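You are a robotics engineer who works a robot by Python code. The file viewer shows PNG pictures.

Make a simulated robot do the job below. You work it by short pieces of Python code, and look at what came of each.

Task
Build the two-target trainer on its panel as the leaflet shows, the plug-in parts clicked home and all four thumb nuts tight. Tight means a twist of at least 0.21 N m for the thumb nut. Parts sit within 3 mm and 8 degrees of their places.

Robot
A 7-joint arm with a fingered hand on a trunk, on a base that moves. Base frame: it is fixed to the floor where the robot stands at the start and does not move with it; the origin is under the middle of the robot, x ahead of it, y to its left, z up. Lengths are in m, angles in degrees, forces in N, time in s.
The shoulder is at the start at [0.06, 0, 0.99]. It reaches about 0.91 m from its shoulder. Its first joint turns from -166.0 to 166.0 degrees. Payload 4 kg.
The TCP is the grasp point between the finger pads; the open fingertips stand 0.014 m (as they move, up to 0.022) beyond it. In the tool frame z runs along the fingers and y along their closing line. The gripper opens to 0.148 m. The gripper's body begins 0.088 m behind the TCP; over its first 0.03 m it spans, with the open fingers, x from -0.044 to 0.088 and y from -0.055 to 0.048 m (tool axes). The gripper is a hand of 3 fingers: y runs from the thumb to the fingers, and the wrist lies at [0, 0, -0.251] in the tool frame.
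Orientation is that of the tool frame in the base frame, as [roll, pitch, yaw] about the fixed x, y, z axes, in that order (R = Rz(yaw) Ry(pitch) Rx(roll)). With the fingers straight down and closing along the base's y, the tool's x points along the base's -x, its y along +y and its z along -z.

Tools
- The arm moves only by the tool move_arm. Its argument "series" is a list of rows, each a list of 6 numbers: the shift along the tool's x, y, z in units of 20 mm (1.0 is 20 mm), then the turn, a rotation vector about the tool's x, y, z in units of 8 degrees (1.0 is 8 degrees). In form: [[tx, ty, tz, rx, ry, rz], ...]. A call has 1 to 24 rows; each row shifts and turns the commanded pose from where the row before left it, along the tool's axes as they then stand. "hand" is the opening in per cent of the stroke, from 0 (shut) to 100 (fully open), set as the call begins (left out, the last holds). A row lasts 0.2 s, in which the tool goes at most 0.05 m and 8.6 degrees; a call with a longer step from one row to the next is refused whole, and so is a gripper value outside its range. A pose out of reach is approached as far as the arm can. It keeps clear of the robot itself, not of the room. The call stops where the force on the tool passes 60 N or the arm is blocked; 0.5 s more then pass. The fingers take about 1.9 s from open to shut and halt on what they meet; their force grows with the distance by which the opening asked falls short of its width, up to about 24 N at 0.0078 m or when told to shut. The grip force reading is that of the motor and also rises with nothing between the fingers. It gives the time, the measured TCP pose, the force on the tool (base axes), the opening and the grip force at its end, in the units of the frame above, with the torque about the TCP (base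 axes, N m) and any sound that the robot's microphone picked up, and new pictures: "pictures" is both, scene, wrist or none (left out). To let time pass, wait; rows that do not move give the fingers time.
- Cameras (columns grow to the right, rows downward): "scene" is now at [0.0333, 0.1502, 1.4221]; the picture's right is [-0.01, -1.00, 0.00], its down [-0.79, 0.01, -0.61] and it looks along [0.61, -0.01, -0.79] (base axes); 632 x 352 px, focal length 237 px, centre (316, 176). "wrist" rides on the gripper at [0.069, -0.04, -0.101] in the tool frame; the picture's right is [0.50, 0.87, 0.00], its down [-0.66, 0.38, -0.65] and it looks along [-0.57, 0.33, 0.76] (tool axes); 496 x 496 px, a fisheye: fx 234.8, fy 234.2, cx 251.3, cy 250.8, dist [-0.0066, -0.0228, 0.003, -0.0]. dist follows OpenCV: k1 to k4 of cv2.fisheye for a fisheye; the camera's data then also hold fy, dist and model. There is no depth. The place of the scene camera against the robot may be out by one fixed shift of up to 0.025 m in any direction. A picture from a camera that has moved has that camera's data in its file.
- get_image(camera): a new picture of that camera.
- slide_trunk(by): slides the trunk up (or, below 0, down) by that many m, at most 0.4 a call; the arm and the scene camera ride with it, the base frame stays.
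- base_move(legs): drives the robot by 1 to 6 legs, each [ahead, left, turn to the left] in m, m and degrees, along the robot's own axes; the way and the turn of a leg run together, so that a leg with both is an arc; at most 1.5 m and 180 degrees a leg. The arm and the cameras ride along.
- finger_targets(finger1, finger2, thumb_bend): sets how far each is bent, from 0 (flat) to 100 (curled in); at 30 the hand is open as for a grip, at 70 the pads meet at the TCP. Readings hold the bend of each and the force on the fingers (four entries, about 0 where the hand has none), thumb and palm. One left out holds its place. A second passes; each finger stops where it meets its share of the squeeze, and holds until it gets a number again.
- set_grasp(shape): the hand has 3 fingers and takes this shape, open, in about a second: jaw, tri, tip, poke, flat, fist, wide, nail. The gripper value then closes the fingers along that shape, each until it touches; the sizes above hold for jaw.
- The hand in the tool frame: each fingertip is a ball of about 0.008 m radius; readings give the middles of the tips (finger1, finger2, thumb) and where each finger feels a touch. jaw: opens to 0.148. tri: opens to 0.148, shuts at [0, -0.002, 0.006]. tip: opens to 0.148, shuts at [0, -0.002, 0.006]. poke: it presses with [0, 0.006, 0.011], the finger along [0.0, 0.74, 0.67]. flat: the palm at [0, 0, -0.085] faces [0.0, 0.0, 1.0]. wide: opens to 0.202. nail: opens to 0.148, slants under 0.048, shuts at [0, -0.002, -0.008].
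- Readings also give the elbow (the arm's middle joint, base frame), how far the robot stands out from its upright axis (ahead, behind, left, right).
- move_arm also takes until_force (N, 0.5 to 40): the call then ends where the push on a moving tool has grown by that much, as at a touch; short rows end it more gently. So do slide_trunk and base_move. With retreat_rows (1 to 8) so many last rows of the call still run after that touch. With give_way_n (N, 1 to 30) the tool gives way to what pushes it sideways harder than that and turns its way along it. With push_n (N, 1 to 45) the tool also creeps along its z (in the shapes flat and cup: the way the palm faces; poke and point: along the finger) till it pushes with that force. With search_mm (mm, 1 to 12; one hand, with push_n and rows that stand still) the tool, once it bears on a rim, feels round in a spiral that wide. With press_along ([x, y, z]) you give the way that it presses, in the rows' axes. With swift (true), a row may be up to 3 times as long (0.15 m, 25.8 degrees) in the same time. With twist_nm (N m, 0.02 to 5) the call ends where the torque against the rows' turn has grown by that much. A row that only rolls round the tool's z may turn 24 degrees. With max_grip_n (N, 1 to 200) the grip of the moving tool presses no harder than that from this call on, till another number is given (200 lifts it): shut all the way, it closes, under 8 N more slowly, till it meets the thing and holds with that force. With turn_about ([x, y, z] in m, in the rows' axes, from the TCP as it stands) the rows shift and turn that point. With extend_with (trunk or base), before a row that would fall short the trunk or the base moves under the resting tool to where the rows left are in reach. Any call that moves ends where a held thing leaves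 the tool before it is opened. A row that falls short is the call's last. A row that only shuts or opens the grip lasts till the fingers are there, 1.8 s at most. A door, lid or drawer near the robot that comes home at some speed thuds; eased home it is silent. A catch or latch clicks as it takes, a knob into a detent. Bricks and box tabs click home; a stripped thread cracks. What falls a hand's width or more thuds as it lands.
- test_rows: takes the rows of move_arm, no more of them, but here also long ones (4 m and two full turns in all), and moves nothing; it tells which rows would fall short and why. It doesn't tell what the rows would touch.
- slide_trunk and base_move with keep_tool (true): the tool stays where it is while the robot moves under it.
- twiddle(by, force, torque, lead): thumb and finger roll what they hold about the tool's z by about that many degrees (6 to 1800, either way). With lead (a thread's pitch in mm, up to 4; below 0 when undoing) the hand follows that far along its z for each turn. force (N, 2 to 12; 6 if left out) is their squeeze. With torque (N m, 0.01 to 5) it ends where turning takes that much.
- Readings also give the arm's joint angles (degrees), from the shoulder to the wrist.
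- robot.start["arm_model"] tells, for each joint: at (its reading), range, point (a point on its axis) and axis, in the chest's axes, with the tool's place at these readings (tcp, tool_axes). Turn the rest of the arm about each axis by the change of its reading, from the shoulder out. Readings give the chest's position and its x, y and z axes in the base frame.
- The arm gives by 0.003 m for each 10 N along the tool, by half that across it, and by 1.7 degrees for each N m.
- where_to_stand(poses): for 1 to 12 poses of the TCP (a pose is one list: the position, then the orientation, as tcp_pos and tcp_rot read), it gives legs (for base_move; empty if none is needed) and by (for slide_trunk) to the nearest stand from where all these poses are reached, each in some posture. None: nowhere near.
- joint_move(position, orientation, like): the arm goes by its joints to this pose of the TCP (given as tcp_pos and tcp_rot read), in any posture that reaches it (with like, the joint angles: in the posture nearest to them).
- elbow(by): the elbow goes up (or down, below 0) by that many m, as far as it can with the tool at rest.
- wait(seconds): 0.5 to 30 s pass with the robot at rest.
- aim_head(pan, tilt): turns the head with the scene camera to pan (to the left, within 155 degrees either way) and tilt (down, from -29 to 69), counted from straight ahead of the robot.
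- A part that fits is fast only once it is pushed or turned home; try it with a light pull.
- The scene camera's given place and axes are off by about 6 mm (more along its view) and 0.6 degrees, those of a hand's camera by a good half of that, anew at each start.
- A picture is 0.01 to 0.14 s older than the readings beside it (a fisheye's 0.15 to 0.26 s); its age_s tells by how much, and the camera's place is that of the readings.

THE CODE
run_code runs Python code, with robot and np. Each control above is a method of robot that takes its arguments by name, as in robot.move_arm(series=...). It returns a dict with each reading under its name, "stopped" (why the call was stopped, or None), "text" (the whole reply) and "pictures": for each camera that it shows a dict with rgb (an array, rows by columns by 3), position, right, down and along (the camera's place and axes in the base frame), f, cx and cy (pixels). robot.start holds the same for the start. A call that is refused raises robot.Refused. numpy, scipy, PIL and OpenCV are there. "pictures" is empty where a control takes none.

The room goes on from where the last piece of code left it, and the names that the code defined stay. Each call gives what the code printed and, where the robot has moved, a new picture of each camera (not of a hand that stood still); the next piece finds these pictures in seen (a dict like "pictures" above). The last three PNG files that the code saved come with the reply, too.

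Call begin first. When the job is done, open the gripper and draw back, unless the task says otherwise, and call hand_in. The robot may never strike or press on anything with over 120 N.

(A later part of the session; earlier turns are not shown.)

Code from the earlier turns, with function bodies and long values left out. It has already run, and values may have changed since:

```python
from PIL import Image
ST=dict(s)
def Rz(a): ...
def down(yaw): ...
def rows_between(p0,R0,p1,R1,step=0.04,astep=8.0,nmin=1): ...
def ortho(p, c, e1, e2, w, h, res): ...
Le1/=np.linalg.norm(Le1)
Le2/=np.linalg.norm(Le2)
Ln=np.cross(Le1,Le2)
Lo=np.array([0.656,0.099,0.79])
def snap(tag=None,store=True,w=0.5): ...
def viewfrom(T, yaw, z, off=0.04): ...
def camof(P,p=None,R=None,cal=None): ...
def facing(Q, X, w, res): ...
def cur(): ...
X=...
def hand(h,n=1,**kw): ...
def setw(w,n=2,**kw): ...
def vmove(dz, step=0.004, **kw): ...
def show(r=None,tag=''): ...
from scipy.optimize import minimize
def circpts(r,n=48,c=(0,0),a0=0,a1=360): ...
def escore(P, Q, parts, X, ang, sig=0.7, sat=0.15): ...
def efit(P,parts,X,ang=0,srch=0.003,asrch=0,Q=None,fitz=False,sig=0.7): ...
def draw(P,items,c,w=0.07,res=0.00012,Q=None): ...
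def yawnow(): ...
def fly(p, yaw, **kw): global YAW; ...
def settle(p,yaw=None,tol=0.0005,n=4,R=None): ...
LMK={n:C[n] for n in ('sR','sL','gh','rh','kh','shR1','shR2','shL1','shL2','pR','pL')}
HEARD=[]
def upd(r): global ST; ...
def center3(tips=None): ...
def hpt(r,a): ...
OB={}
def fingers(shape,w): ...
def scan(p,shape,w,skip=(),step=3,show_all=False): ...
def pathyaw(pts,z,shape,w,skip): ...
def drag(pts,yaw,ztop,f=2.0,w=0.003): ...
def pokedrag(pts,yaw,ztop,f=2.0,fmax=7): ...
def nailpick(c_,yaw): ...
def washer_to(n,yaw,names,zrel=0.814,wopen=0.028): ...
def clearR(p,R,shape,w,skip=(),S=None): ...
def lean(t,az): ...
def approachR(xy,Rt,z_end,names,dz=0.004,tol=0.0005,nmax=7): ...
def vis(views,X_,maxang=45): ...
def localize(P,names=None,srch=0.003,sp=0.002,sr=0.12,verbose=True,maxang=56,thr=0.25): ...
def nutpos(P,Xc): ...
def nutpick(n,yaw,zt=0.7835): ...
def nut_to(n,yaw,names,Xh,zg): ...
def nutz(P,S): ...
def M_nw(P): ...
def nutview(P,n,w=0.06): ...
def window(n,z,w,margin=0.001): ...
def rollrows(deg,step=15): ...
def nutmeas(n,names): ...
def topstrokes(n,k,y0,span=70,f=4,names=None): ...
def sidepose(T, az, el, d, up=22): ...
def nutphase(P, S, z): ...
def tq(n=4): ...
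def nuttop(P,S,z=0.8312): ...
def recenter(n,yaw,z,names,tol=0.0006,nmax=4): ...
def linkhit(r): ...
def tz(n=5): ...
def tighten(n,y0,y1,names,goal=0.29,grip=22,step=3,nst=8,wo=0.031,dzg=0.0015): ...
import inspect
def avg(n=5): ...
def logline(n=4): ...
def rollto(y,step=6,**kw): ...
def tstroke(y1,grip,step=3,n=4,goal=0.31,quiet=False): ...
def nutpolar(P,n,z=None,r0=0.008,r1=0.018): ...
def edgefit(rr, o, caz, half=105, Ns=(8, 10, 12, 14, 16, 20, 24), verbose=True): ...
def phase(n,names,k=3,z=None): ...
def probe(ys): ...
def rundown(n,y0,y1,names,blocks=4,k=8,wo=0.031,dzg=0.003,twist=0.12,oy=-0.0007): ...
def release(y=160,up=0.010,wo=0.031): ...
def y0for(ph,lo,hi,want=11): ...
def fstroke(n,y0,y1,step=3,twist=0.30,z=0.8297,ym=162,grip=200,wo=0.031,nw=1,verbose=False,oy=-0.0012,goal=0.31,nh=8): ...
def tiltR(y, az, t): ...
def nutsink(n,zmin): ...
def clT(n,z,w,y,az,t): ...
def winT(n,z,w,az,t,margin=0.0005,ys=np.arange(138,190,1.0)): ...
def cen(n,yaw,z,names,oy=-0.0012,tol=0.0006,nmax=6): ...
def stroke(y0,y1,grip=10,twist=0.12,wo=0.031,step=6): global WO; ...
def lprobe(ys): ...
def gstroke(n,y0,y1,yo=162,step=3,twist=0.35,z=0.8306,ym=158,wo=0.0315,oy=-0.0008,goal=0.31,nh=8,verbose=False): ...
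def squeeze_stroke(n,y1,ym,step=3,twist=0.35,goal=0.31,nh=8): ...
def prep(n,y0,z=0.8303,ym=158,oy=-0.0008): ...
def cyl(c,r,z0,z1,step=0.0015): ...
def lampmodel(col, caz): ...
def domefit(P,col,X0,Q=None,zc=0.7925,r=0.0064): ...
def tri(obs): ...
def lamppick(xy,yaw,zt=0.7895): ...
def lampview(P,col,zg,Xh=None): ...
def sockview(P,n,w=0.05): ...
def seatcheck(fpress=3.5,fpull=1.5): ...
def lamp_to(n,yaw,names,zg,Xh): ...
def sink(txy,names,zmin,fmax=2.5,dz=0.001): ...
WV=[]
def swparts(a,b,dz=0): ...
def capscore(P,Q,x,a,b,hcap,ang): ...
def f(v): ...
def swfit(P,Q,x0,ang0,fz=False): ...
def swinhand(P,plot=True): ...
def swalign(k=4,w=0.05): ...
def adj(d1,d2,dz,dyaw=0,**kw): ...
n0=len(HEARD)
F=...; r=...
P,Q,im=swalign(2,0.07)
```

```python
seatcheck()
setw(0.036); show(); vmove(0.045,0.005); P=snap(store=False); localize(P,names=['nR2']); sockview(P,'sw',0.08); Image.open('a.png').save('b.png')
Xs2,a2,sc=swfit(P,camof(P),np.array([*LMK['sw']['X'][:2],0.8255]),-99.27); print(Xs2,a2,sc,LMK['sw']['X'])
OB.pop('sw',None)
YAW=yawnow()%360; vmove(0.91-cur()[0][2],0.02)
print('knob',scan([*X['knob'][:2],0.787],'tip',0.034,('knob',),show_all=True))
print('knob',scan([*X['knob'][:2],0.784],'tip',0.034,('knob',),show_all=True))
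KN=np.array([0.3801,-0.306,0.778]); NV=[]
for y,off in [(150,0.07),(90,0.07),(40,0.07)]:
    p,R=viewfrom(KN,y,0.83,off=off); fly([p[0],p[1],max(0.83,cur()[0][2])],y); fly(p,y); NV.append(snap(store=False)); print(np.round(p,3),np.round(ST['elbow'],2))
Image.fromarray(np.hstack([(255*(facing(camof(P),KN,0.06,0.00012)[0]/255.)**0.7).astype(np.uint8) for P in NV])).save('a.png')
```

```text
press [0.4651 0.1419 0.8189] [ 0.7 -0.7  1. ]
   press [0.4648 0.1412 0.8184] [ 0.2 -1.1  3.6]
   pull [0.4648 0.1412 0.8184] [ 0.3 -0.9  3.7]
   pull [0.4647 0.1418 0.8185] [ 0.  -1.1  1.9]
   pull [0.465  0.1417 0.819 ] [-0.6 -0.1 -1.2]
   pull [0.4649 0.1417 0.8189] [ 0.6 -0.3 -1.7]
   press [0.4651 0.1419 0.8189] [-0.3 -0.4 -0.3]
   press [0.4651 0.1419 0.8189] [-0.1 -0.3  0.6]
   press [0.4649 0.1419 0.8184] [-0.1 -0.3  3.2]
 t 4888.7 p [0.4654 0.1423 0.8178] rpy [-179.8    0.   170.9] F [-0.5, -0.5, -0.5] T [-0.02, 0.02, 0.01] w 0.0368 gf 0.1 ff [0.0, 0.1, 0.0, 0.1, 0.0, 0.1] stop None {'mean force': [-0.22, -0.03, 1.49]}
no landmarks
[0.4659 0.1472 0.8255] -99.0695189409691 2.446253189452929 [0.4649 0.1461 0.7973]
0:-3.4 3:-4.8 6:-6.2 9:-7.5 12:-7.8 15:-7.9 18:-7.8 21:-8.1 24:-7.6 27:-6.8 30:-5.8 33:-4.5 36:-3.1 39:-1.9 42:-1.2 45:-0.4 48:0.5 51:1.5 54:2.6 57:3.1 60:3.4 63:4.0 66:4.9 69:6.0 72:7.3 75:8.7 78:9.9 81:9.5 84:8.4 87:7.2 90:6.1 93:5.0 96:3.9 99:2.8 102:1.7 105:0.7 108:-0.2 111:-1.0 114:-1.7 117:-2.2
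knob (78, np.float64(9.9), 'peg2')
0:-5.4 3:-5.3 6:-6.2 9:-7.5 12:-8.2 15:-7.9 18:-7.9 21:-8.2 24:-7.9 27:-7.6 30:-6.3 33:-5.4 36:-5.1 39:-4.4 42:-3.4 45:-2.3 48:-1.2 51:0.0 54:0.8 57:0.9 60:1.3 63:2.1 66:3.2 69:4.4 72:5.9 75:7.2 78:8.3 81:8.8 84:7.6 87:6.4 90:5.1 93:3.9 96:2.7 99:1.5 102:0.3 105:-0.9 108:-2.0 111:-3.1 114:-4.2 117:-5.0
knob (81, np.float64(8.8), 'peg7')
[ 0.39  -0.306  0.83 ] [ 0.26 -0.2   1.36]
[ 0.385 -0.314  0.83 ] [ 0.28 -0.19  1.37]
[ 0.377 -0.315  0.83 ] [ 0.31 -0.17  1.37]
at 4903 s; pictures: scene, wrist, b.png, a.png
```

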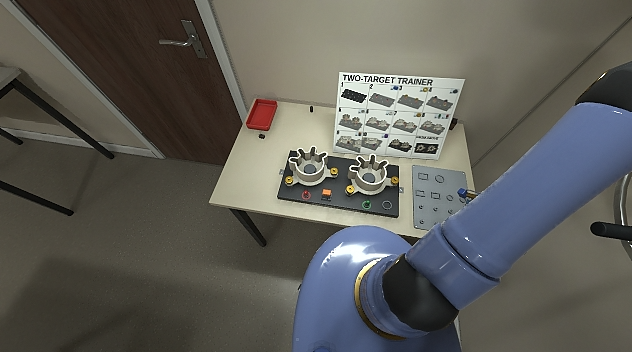

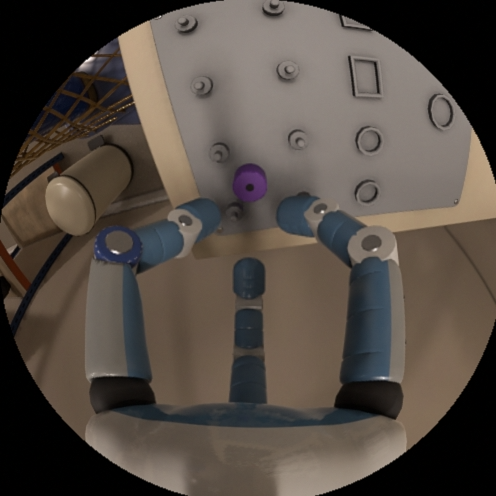

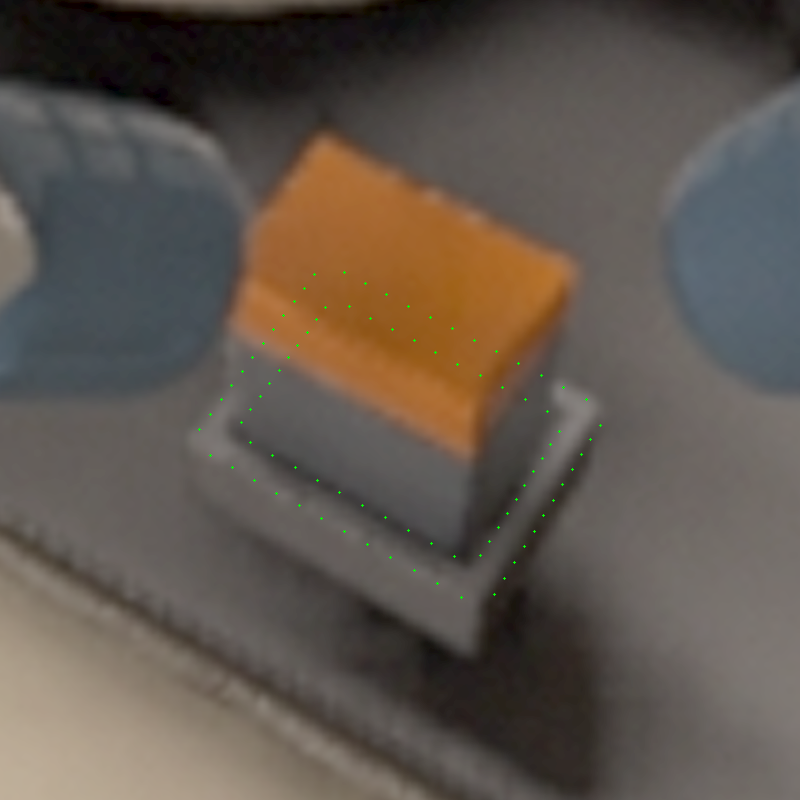

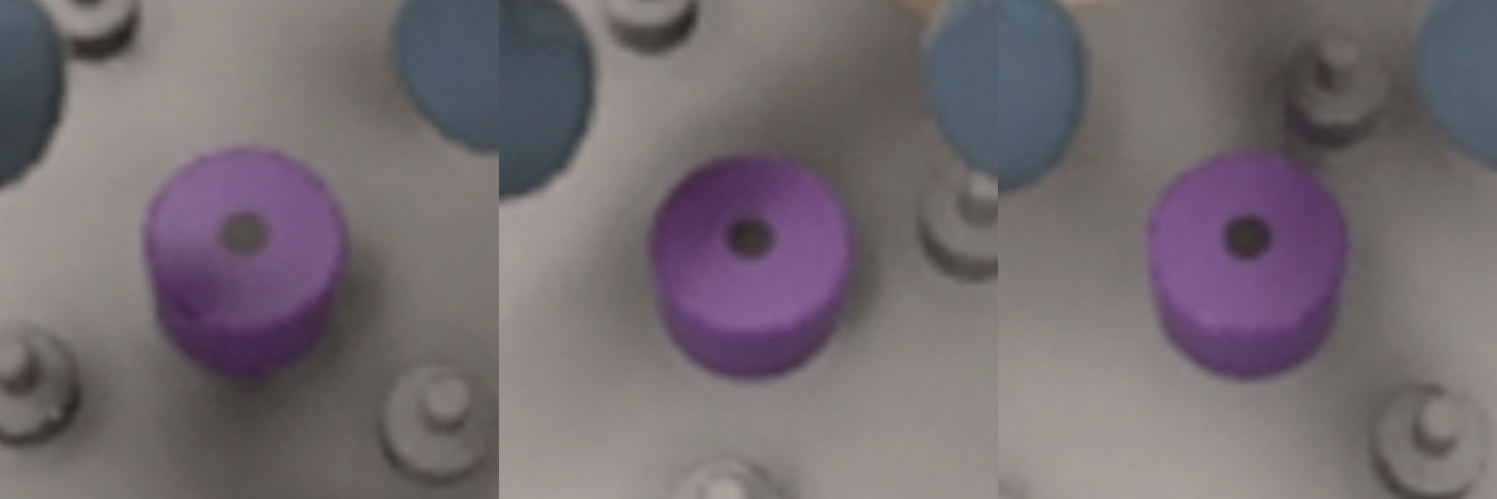

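```python
def knparts(Q,x,r,h):
    d=Q['position']-np.array(x); caz=np.degrees(np.arctan2(d[1],d[0]))
    return [(*circpts(r,30,a0=caz+95,a1=caz+265),0,'purple',1,1),(*circpts(r,24,a0=caz-70,a1=caz+70),-h,'purple',1,1),(*circpts(0.0028,16),0,'purple',-1,0.7)]
QS=[camof(P) for P in NV]
def f(v): return -sum(escore(P,Q,knparts(Q,v[:3]/1000,v[3]/1000,v[4]/1000),v[:3]/1000,0,1.0,sat=0.05) for P,Q in zip(NV,QS))
for z0 in (780,783,786):
    x0=np.array([380.1,-306,z0,12,15.]); s=minimize(f,x0,method='Nelder-Mead',options=dict(initial_simplex=np.vstack([x0,x0+1.2*np.eye(5)]),maxfev=3000,xatol=0.02,fatol=1e-4)); print(np.round(s.x,2),s.fun)
v=s.x; KT=v[:3]/1000; Kr,Kh=v[3]/1000,v[4]/1000
Image.fromarray(np.hstack([draw(P,[(knparts(Q,KT,Kr,Kh),KT,0,(0,255,0))],KN,0.05,0.0001) for P,Q in zip(NV,QS)])).save('a.png')
print([(np.abs(p[0]).max(0),p[2:]) for p in LMK['kh']['parts']])
print('kh',scan([*LMK['kh']['X'][:2],0.802],'tip',0.032,show_all=True))
```

```text
[ 379.93 -305.62  782.07   11.44   16.57] -5.0455275131639805
[ 379.91 -305.61  782.02   11.48   16.31] -5.045277279394507
[ 379.92 -305.62  782.08   11.44   16.57] -5.045626306888035
[(array([0.0162, 0.0162]), (0, 'g', 1, 1)), (array([0.0132, 0.0132]), (0, 'g', -1, 0.7))]
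0:10.1 3:10.4 6:10.9 9:11.7 12:12.7 15:13.1 18:13.8 21:14.8 24:14.2 27:11.9 30:9.6 33:7.4 36:5.4 39:3.5 42:1.8 45:0.3 48:-0.9 51:-2.0 54:-2.9 57:-3.4 60:-3.7 63:-3.7 66:-3.5 69:-3.0 72:-2.2 75:-1.2 78:0.1 81:1.5 84:3.2 87:5.0 90:7.0 93:9.1 96:11.4 99:13.8 102:14.7 105:13.3 108:12.1 111:11.2 114:10.5 117:10.2
kh (21, np.float64(14.8), 'NshR1')
at 4903 s; pictures: a.png
```

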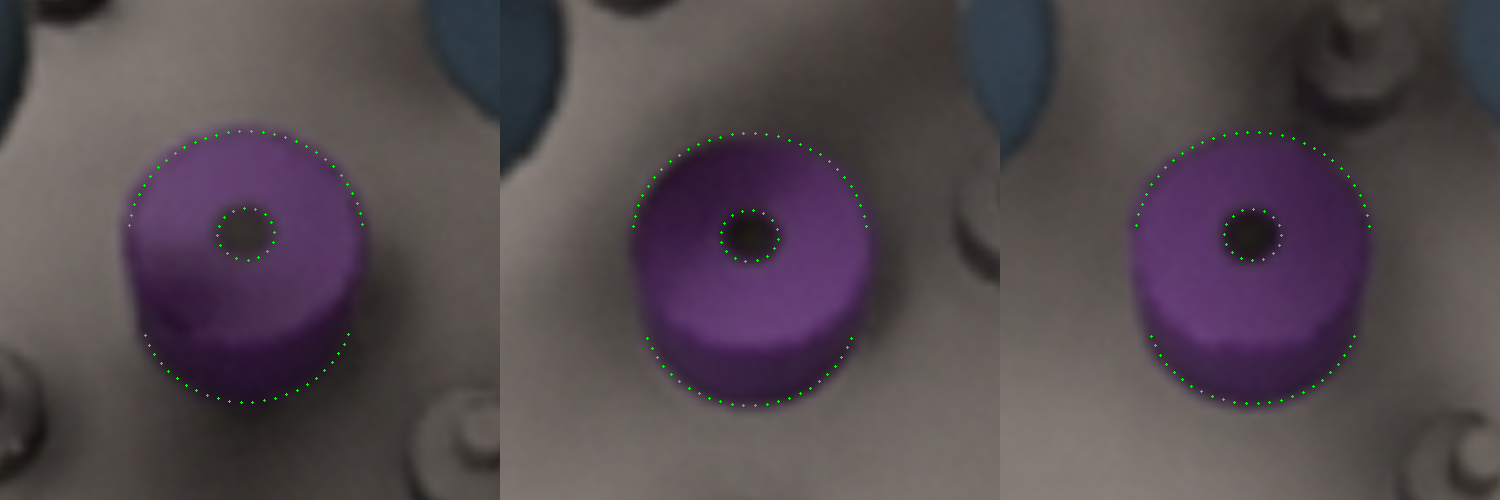

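```python
Kr=0.0117
setw(0.034); fly([KT[0],KT[1],0.83],80); settle([KT[0],KT[1],0.812],80)
P=snap(store=False); Q=camof(P); Xk,_,sc=efit(P,knparts(Q,KT,Kr,0.016),KT,0,0.002,0); print(Xk,sc)
xy=(Xk[:2]+KT[:2])/2; settle([xy[0],xy[1],0.803],80)
r=vmove(0.7868-cur()[0][2],0.002,until_force=2.5); show(); settle([xy[0],xy[1],0.785],80,n=3); show()
P=snap(store=False); Q=camof(P,np.zeros(3),down(0))
hand(0,3,max_grip_n=7); logline(3); zg=cur()[0][2]; print(zg)
vmove(0.012,0.002); vmove(0.035,0.006); logline(3)
def kninhand(P):
    Q=camof(P,np.zeros(3),down(0)); x0=np.array([0,0,0.782-zg]); parts=[(*circpts(Kr,12,a0=95,a1=145),0,'purple',1,1),(*circpts(Kr,12,a0=-85,a1=-35),0,'purple',1,1),(*circpts(Kr,12,a0=5,a1=55),-0.016,'purple',1,0.7),(*circpts(0.0028,16),0,'purple',-1,1)]
    parts[0]=(*circpts(Kr,12,a0=120,a1=175),0,'purple',1,1); parts[1]=(*circpts(Kr,12,a0=245,a1=300),0,'purple',1,1)
    Xh,_,sc=efit(P,parts,x0,0,0.002,0,Q=Q); im=draw(P,[(parts,Xh,0,(0,255,0))],[0,0,-0.008],0.06,0.000085,Q=Q)
    return Xh,sc,(255*(im/255.)**0.6).astype(np.uint8)
P=snap(store=False); Xh,sc,im=kninhand(P); print(Xh,sc,center3()); Image.fromarray(im).save('a.png')
```

```text
[ 0.3799 -0.306   0.7821] 0.892283261810926
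 t 4911.0 p [ 0.3804 -0.3055  0.786 ] rpy [180.    0.2  79.9] F [0.0, -1.2, 0.6] T [0.0, -0.01, 0.03] w 0.0343 gf 0.1 ff [0.0, 0.1, 0.0, 0.0, 0.1, 0.1] stop None {}
 t 4912.8 p [ 0.3798 -0.3063  0.7849] rpy [180.    0.2  79.9] F [0.3, 0.0, -0.4] T [0.02, -0.03, -0.02] w 0.0343 gf 0.1 ff [0.0, 0.0, 0.0, 0.1, 0.0, 0.0] stop None {}
y 79.9 F [ 0.  -0.6 -0.5] T [ 0.013 -0.01   0.003] ff [5.6 5.6 5.3] c [1.6 0.7] r 18.4 [[10.7, 7.5, 4.7], [-9.8, 5.3, 5.4], [0.9, -11.5, 5.6]] [ 27.2 155.9 -94.3] -43.5
0.7847976242946412
y 79.9 F [-0.1 -0.4 -0.2] T [-0.003  0.003 -0.007] ff [5.9 5.7 5.2] c [1.3 1.5] r 18.2 [[11.0, 7.0, 5.0], [-10.3, 7.5, 6.0], [1.0, -10.9, 5.3]] [ 24.6 156.1 -94.9] -43.4
[ 0.0008 -0.001  -0.0028] 0.9340496868472782 (array([0.0007, 0.0011]), np.float64(0.017760160212373744))
at 4920 s; pictures: scene, wrist, a.png
```

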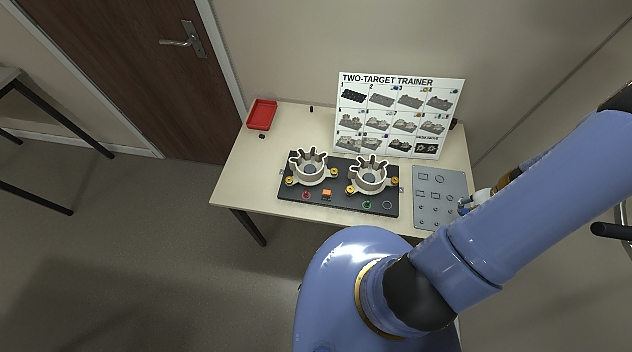

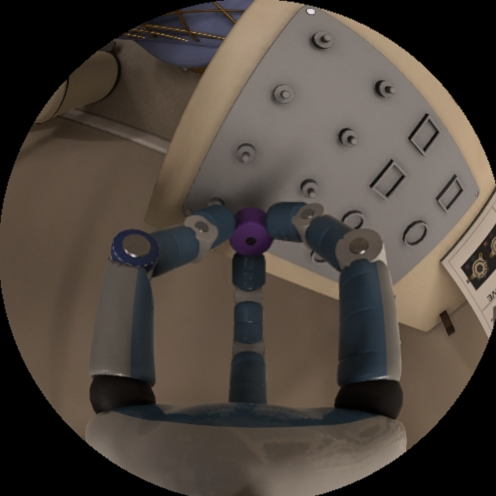

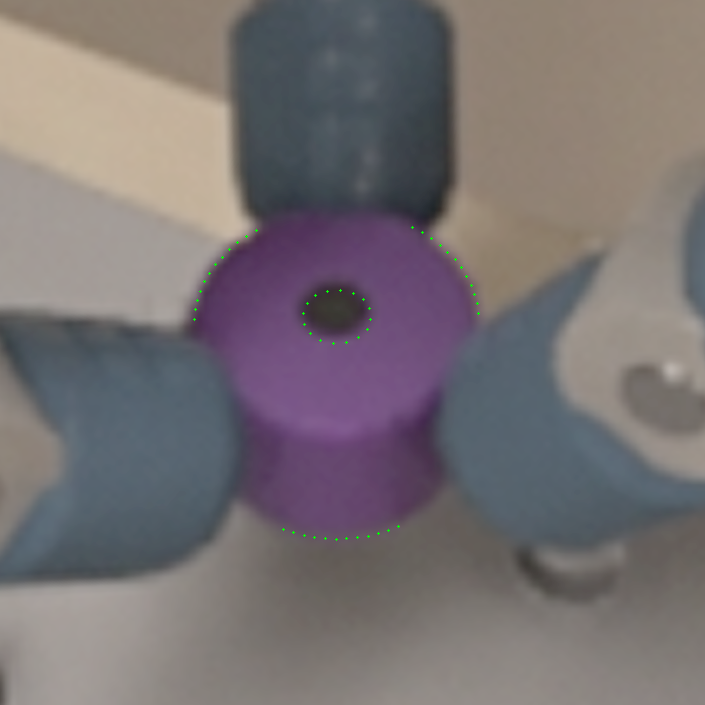

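```python
S=LMK['kh']['X']; yaw=141; txy=S[:2]-Rz(yaw)[:2,:2]@Xh[:2]; ztip=S[2]+zg-0.766; print(txy,ztip)
vmove(0.885-cur()[0][2],0.015); fly([txy[0],txy[1],0.885],yaw,step=0.025); fly([txy[0],txy[1],0.862],yaw,step=0.01)
P=snap(store=False); o=localize(P,names=['kh']); o2=localize(P,names=['gh']); Xh2,sc,im=kninhand(P); print(Xh2,sc)
o=localize(P,names=['kh']); Q=camof(P,*o)
# green marking ring as a second landmark
gparts=[(*circpts(0.0155,30,a0=120,a1=330),0,'green',1,1)]
best=None
for r_ in np.arange(0.013,0.018,0.0005):
    pa=[(*circpts(r_,30,a0=110,a1=330),0,'green',1,1)]; Xg,_,sc=efit(P,pa,[0.4379,0.0059,0.7822],0,0.001,0,Q=Q)
    if best is None or sc>best[0]: best=(sc,r_,Xg,pa)
print(best[:3]); LMK['gring']=dict(X=best[2],parts=best[3],ang=0)
P=approachR(txy,down(yaw),ztip+0.002,['gring'],tol=0.0004,nmax=12,dz=0.004)
localize(P,names=['gring']); sockview(P,'kh',0.06)
```

```text
[ 0.4368 -0.0649] 0.8066850522571456
loc d(mm) [ 0.71 -0.59  0.09] rot [-0. -0. -0.] {'kh': [-0.0, 0.0]}
loc d(mm) [ 0.86 -0.56  0.05] rot [-0. -0. -0.] {'gh': [-0.0, 0.0]}
[ 0.0003 -0.0016 -0.0028] 0.9025964925673137
loc d(mm) [ 0.71 -0.59  0.09] rot [-0. -0. -0.] {'kh': [-0.0, 0.0]}
(np.float64(1.1714524556233), np.float64(0.016), array([0.4385, 0.006 , 0.7822]))
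  appr [-1.36  0.22] h 54.4 [-0.29, -0.23, 0.15] [6.6 6.1 0.  0.  5.2 0. ]
  appr [-1.04  0.34] h 28.9 [-0.26, -0.05, -0.18] [5.3 3.9 0.1 0.  3.8 0.1]
no landmarks
  appr [ 0.86 -0.13] h 17.1 [-0.21, -0.17, -0.06] [4.9 3.8 0.  0.1 3.7 0. ]
no landmarks
  appr [-0.52  0.61] h 8.6 [0.19, 0.12, -0.18] [4.7 4.  0.1 0.  3.4 0. ]
no landmarks
  appr [-0.39 -0.5 ] h 4.6 [-0.11, 0.09, -0.06] [4.7 4.1 0.  0.  3.3 0. ]
no landmarks
  appr [ 0.6  -0.13] h 1.4 [-0.27, 0.16, -0.13] [4.5 4.1 0.  0.1 3.4 0. ]
no landmarks
  appr [ 1.5  -0.44] h 0.1 [-0.17, -0.23, -0.01] [4.6 3.7 0.1 0.1 3.5 0.1]
no landmarks
  appr [-1.2  0.8] h -1.2 [-0.33, -0.15, -0.02] [4.6 3.8 0.  0.  3.4 0. ]
no landmarks
  appr [ 0.34 -0.78] h -1.0 [-0.05, 0.15, 0.18] [5.1 5.  0.  0.  3.8 0. ]
no landmarks
  appr [-0.85  0.16] h -1.5 [-0.04, -0.03, -0.31] [5.8 5.6 0.  0.1 4.7 0. ]
no landmarks
  appr [0.16 0.3 ] h -0.7 [0.14, 0.22, -0.19] [5.8 5.6 0.  0.  4.8 0. ]
no landmarks
at 4940 s; pictures: scene, wrist, a.png
```

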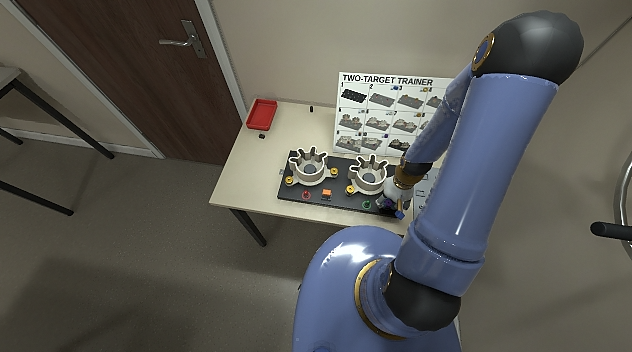

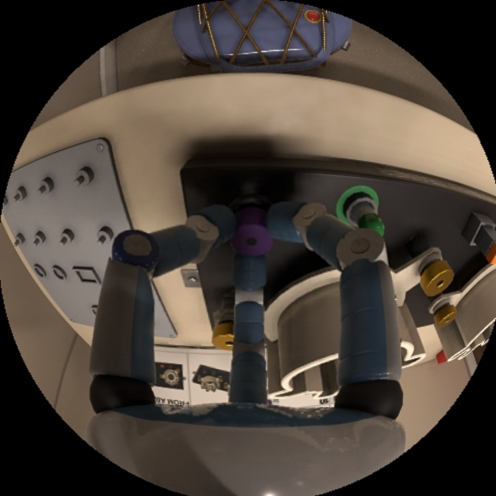

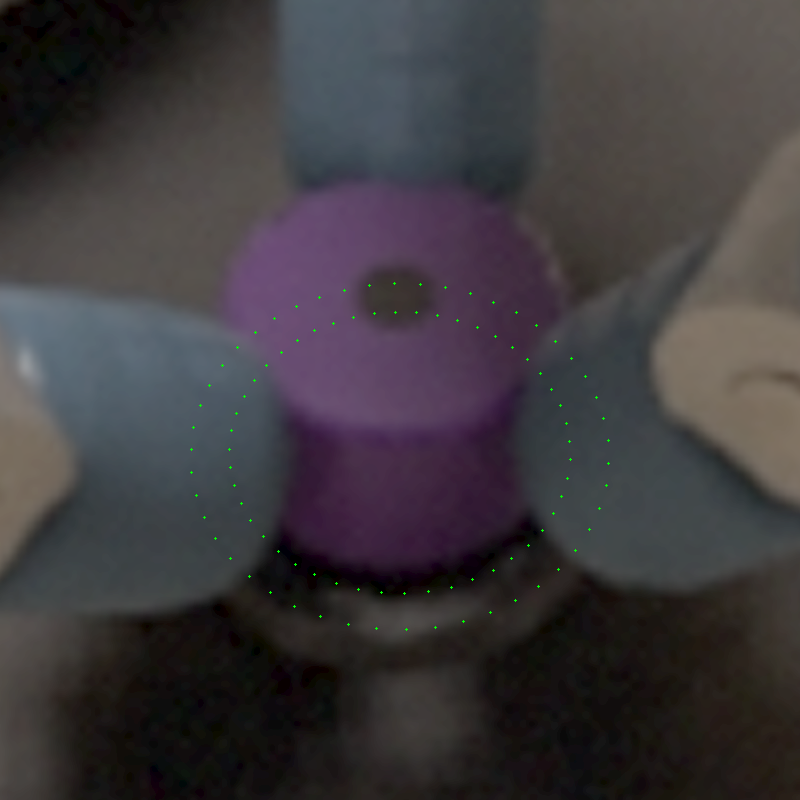

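```python
n0=len(HEARD); F=np.zeros(3)
for k in range(14):
    p0,R0=cur(); e=np.clip(F[:2]*0.0002,-0.0004,0.0004)*(np.abs(F[:2])>0.7)
    r=upd(robot.move_arm(series=rows_between(p0,R0,p0+[e[0],e[1],-0.0009],R0,0.0005),until_force=3.5)); F,T,tp,ff,r2=avg(3)
    print('   z',np.round(cur()[0],4),np.round(F,1),np.round(T,2),np.round(ff[[0,1,4]],1),r['stopped'] is not None)
    if F[2]>2 or np.linalg.norm(F[:2])>3 or len(HEARD)>n0 or cur()[0][2]<0.799: break
P=snap(store=False); sockview(P,'kh',0.06)
```

```text
z [ 0.4365 -0.0652  0.8075] [-0.1  0.2  0.3] [0.   0.01 0.01] [5.8 5.6 4.8] False
   z [ 0.4366 -0.0654  0.8062] [-0.8 -0.3  0.2] [ 0.01 -0.    0.  ] [6.1 6.  4.7] False
   z [ 0.4368 -0.0652  0.8052] [-0.  -0.1 -0.3] [-0.01  0.   -0.03] [6.1 6.1 4.6] False
   z [ 0.4365 -0.065   0.8049] [-0.5 -0.2 -0.4] [-0.02  0.02 -0.  ] [6.6 6.3 4.9] False
   z [ 0.4359 -0.0653  0.8044] [ 0.3 -0.5 -0.5] [-0.01  0.    0.  ] [6.6 6.3 4.9] False
   z [ 0.4364 -0.0653  0.8039] [ 0.7 -0.4 -0.1] [0.   0.01 0.  ] [6.4 6.3 4.8] False
   z [ 0.4365 -0.0649  0.8025] [0.  0.1 0. ] [0.02 0.01 0.01] [6.3 6.3 4.8] False
   z [ 0.4363 -0.0657  0.8017] [0.6 0.  1.1] [ 0.   -0.02  0.01] [6.6 7.8 5.1] True
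   z [ 0.4362 -0.0654  0.8013] [-0.1  0.1  4. ] [ 0.02 -0.04  0.01] [7.5 9.8 5.3] False
at 4955 s; pictures: scene, wrist, a.png
```

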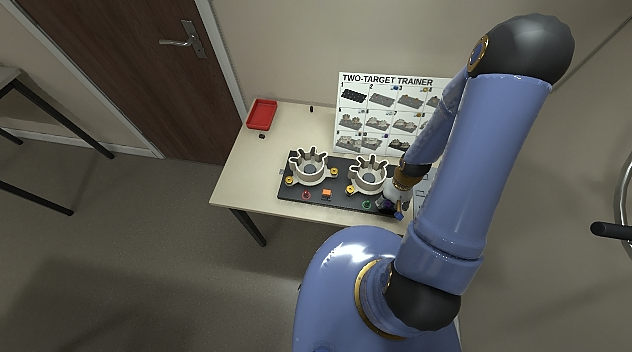

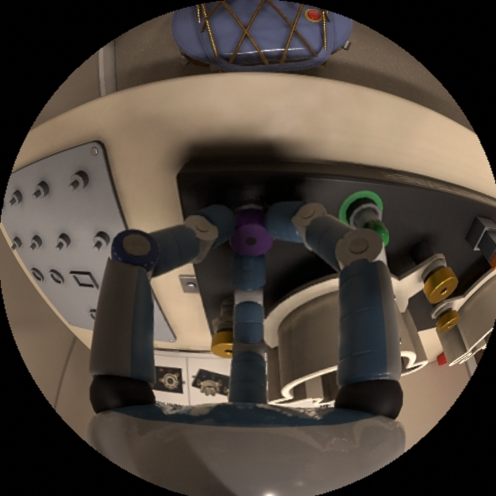

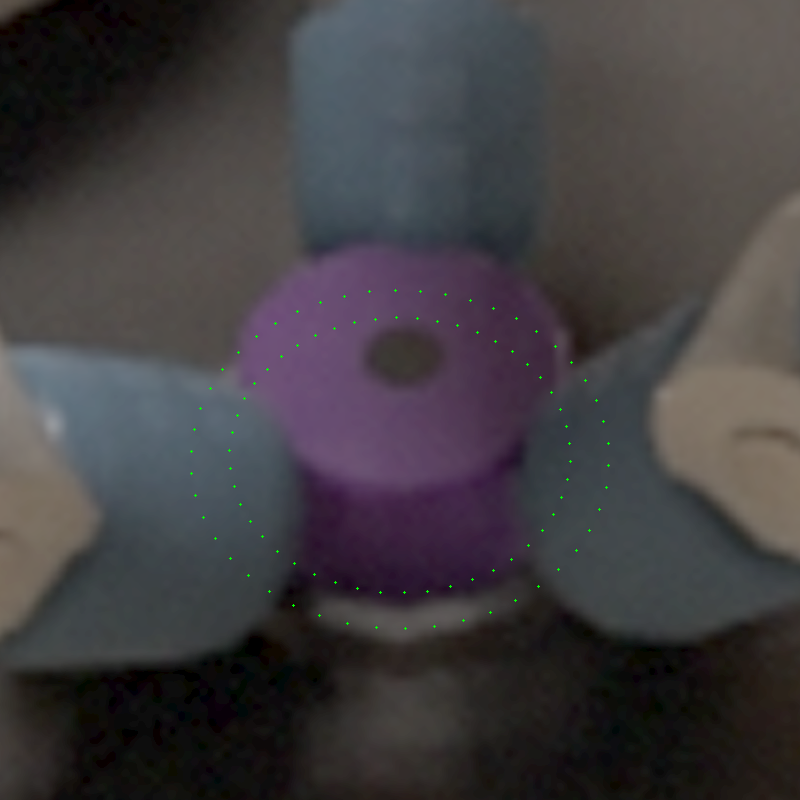

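```python
vmove(0.0008,0.0008); setw(0.032); show(); vmove(0.035,0.004)
P=snap(store=False); Q=camof(P); x0=np.array([*LMK['kh']['X'][:2],0.798]); pa=knparts(Q,x0,Kr,0.016); pa=[pa[0],pa[2]]
Xk,_,sc=efit(P,pa,x0,0,0.002,0); print(Xk,sc,HEARD[-2:]); sockview(P,'kh',0.06); Image.open('a.png').save('b.png')
n0=len(HEARD)
hand(0,3,max_grip_n=8); xy=LMK['kh']['X'][:2]-Rz(141)[:2,:2]@[0,0.001]
settle([xy[0],xy[1],0.798+0.019],141)
r=vmove(-0.008,0.0007,until_force=2.5); print('touch',np.round(cur()[0],4),r['stopped'])
for i in range(12):
    F,T,tp,ff,r=avg(3); print(np.round(cur()[0],4),np.round(F,1))
    if (len(HEARD)>n0 and F[2]>3.5) or F[2]>10: break
    vmove(-0.0006,0.0006)
vmove(0.025,0.005); setw(0.034); print(HEARD)
P=snap(store=False); sockview(P,'kh',0.06)
```

```text
t 4957.0 p [ 0.4361 -0.0651  0.8012] rpy [179.8  -0.  141.2] F [0.5, 0.3, -0.7] T [-0.01, -0.02, -0.01] w 0.0325 gf 0.1 ff [0.0, 0.0, 0.0, 0.1, 0.0, 0.0] stop None {'mean force': [-0.16, 0.02, 0.31]}
[ 0.4375 -0.0637  0.798 ] 0.7221484341042523 [(4745.2, 'snap'), (4872.6, 'snap')]
   HEARD snap at 4966.8
touch [ 0.4383 -0.0621  0.8137] stopped in row 8: the force on the tool changed by as much as was asked; the commanded pose now lies on the row's line, as far along as the tool got
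[ 0.4382 -0.0625  0.8137] [ 0.1 -0.4  0.7]
[ 0.4382 -0.0625  0.8137] [ 0.2 -0.3  0.4]
[ 0.4381 -0.0625  0.8133] [-0.1  0.1  3.4]
[ 0.4381 -0.0621  0.8133] [-0.2 -0.2  6.8]
[(263.4, 'snap'), (4641.6, 'snap'), (4745.2, 'snap'), (4872.6, 'snap'), (4966.8, 'snap')]
at 4974 s; pictures: scene, wrist, b.png, a.png
```

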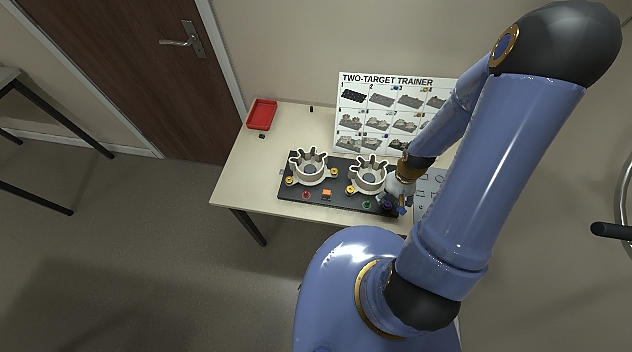

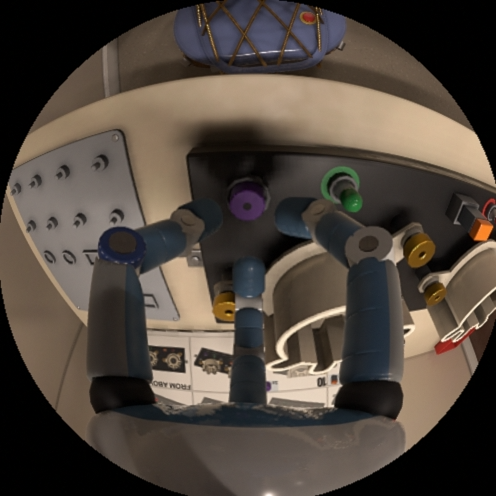

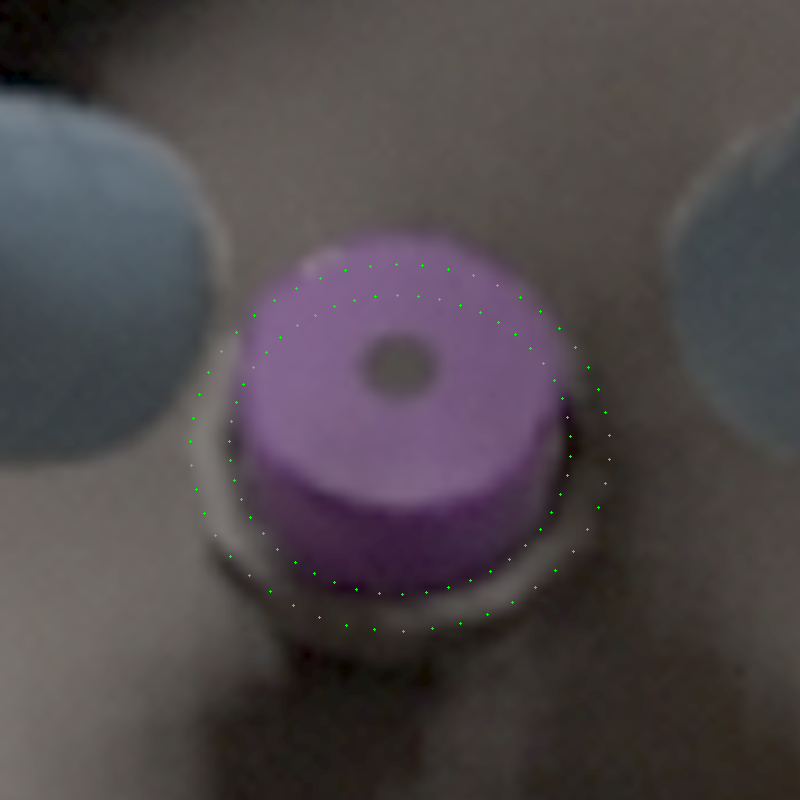

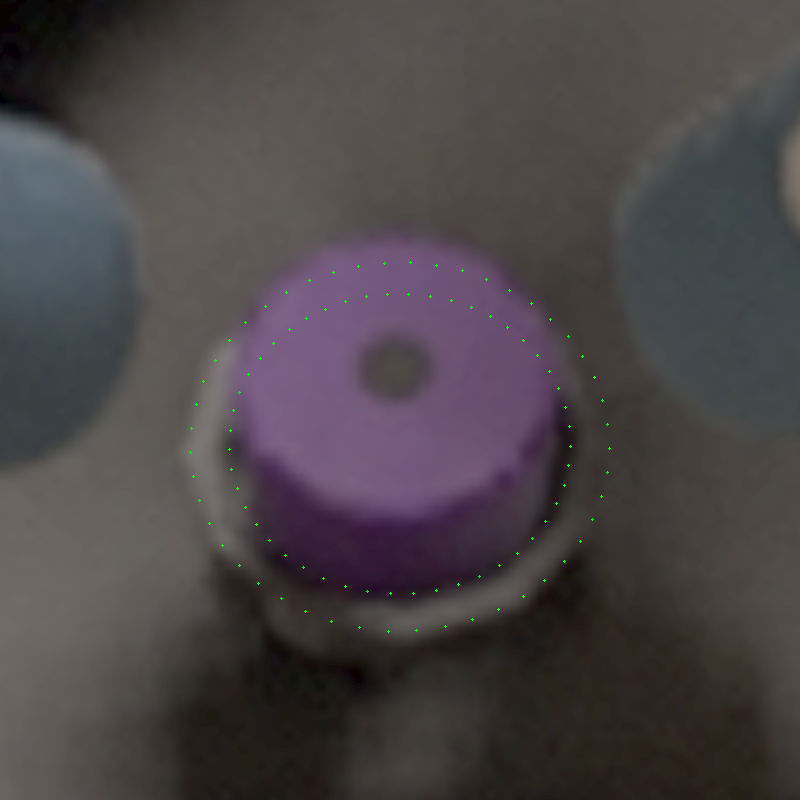

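```python
YAW=yawnow()%360; vmove(0.93-cur()[0][2],0.02)
FV=[]
for T,y in [([0.48,-0.03],150),([0.50,0.10],150),([0.52,0.22],150)]:
    p,R=viewfrom(T,y,0.93,off=0.02); fly(p,y); FV.append(snap(store=False)); print(np.round(p,3))
Image.fromarray(np.hstack([P['rgb'] for P in FV])).save('a.png')
fly([0.57,-0.17,0.93],150); P=snap(store=False); LP=[P]
fly([0.57,-0.24,0.90],160); LP.append(snap(store=False))
fly([0.57,-0.08,0.92],130); LP.append(snap(store=False))
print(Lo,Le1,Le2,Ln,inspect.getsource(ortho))
Image.fromarray(np.hstack([P['rgb'][::-1,::-1] for P in LP])).save('b.png')
```

```text
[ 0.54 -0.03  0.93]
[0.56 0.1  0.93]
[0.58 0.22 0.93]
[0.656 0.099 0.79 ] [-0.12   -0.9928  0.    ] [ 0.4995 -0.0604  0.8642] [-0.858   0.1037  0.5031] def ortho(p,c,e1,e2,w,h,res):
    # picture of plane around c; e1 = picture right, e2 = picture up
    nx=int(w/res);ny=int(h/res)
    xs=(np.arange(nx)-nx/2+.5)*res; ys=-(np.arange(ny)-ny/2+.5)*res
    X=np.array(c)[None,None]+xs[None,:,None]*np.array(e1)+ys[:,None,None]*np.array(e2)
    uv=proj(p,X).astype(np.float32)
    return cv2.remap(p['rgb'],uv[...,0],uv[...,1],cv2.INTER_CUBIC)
at 4987 s; pictures: scene, wrist, a.png, b.png
```

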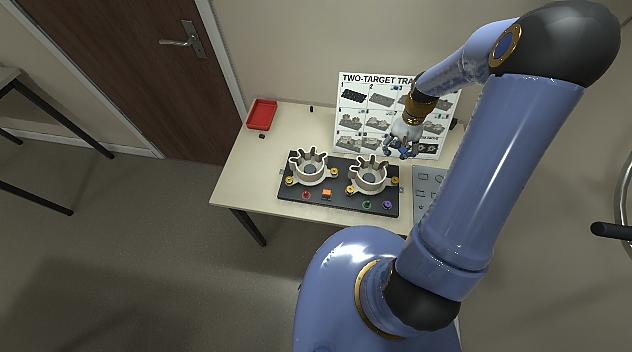

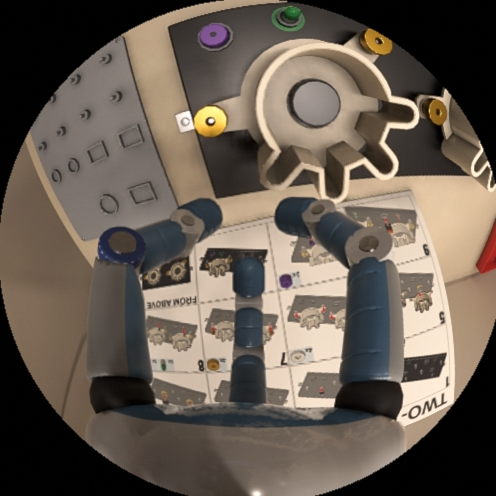

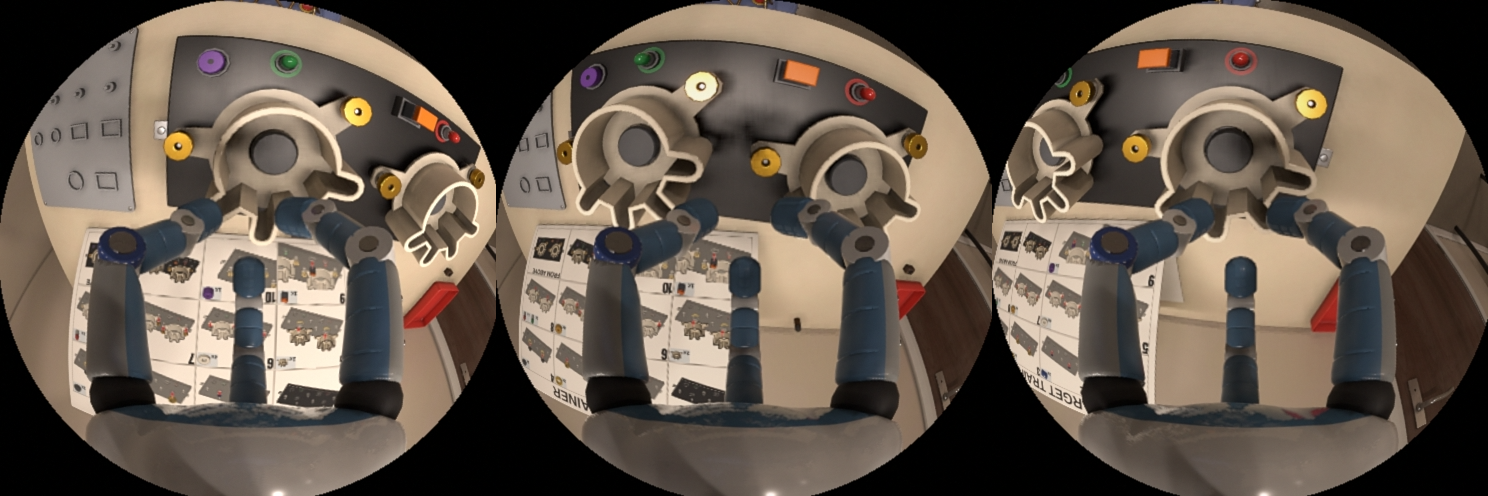

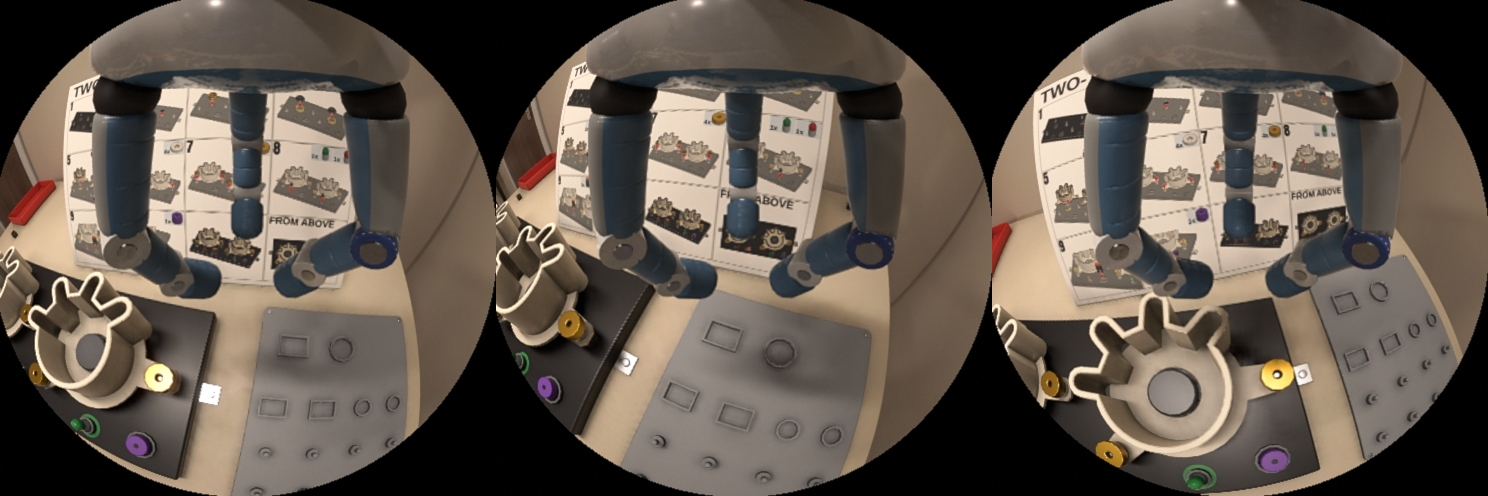

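```python
fly([0.58,-0.27,0.875],150); setw(0.06); Pl=snap(store=False)
fly([0.58,-0.20,0.90],175); Pl2=snap(store=False)
c=Lo+Le1*0.345+Le2*0.02
ims=[ortho(camof(P),c,Le1,Le2,0.14,0.09,0.00014) for P in (Pl,Pl2,WV[0],WV[3])]
Image.fromarray(np.vstack([np.hstack(ims[:2]),np.hstack(ims[2:])])).save('a.png')
fly([0.56,-0.20,0.98],160); fly([0.47,-0.27,1.08],160); hand(100,4,max_grip_n=200); show()
Psc=robot.get_image(camera='scene'); Psc=Psc['pictures']['scene'] if 'pictures' in Psc else Psc
e1=np.array([*hpt(1,-99.27)[:2],0]); e2=np.array([*hpt(1,-9.27)[:2],0])
Image.fromarray(Psc['rgb'][90:245,200:490]).resize((1450,775),Image.LANCZOS).save('b.png')
Image.fromarray(robot.start['pictures']['scene']['rgb']).resize((1264,704),Image.LANCZOS).save('c.png')
```

```text
t 4996.2 p [ 0.4688 -0.2701  1.0807] rpy [-180.    -0.3  159.8] F [0.4, -1.4, -0.3] T [0.01, -0.01, -0.04] w 0.1461 gf 0.0 ff [0.1, 0.0, 0.0, 0.1, 0.0, 0.0] stop None {'mean force': [-0.05, 0.02, -0.12]}
at 4996 s; pictures: scene, wrist, a.png, b.png, c.png
```

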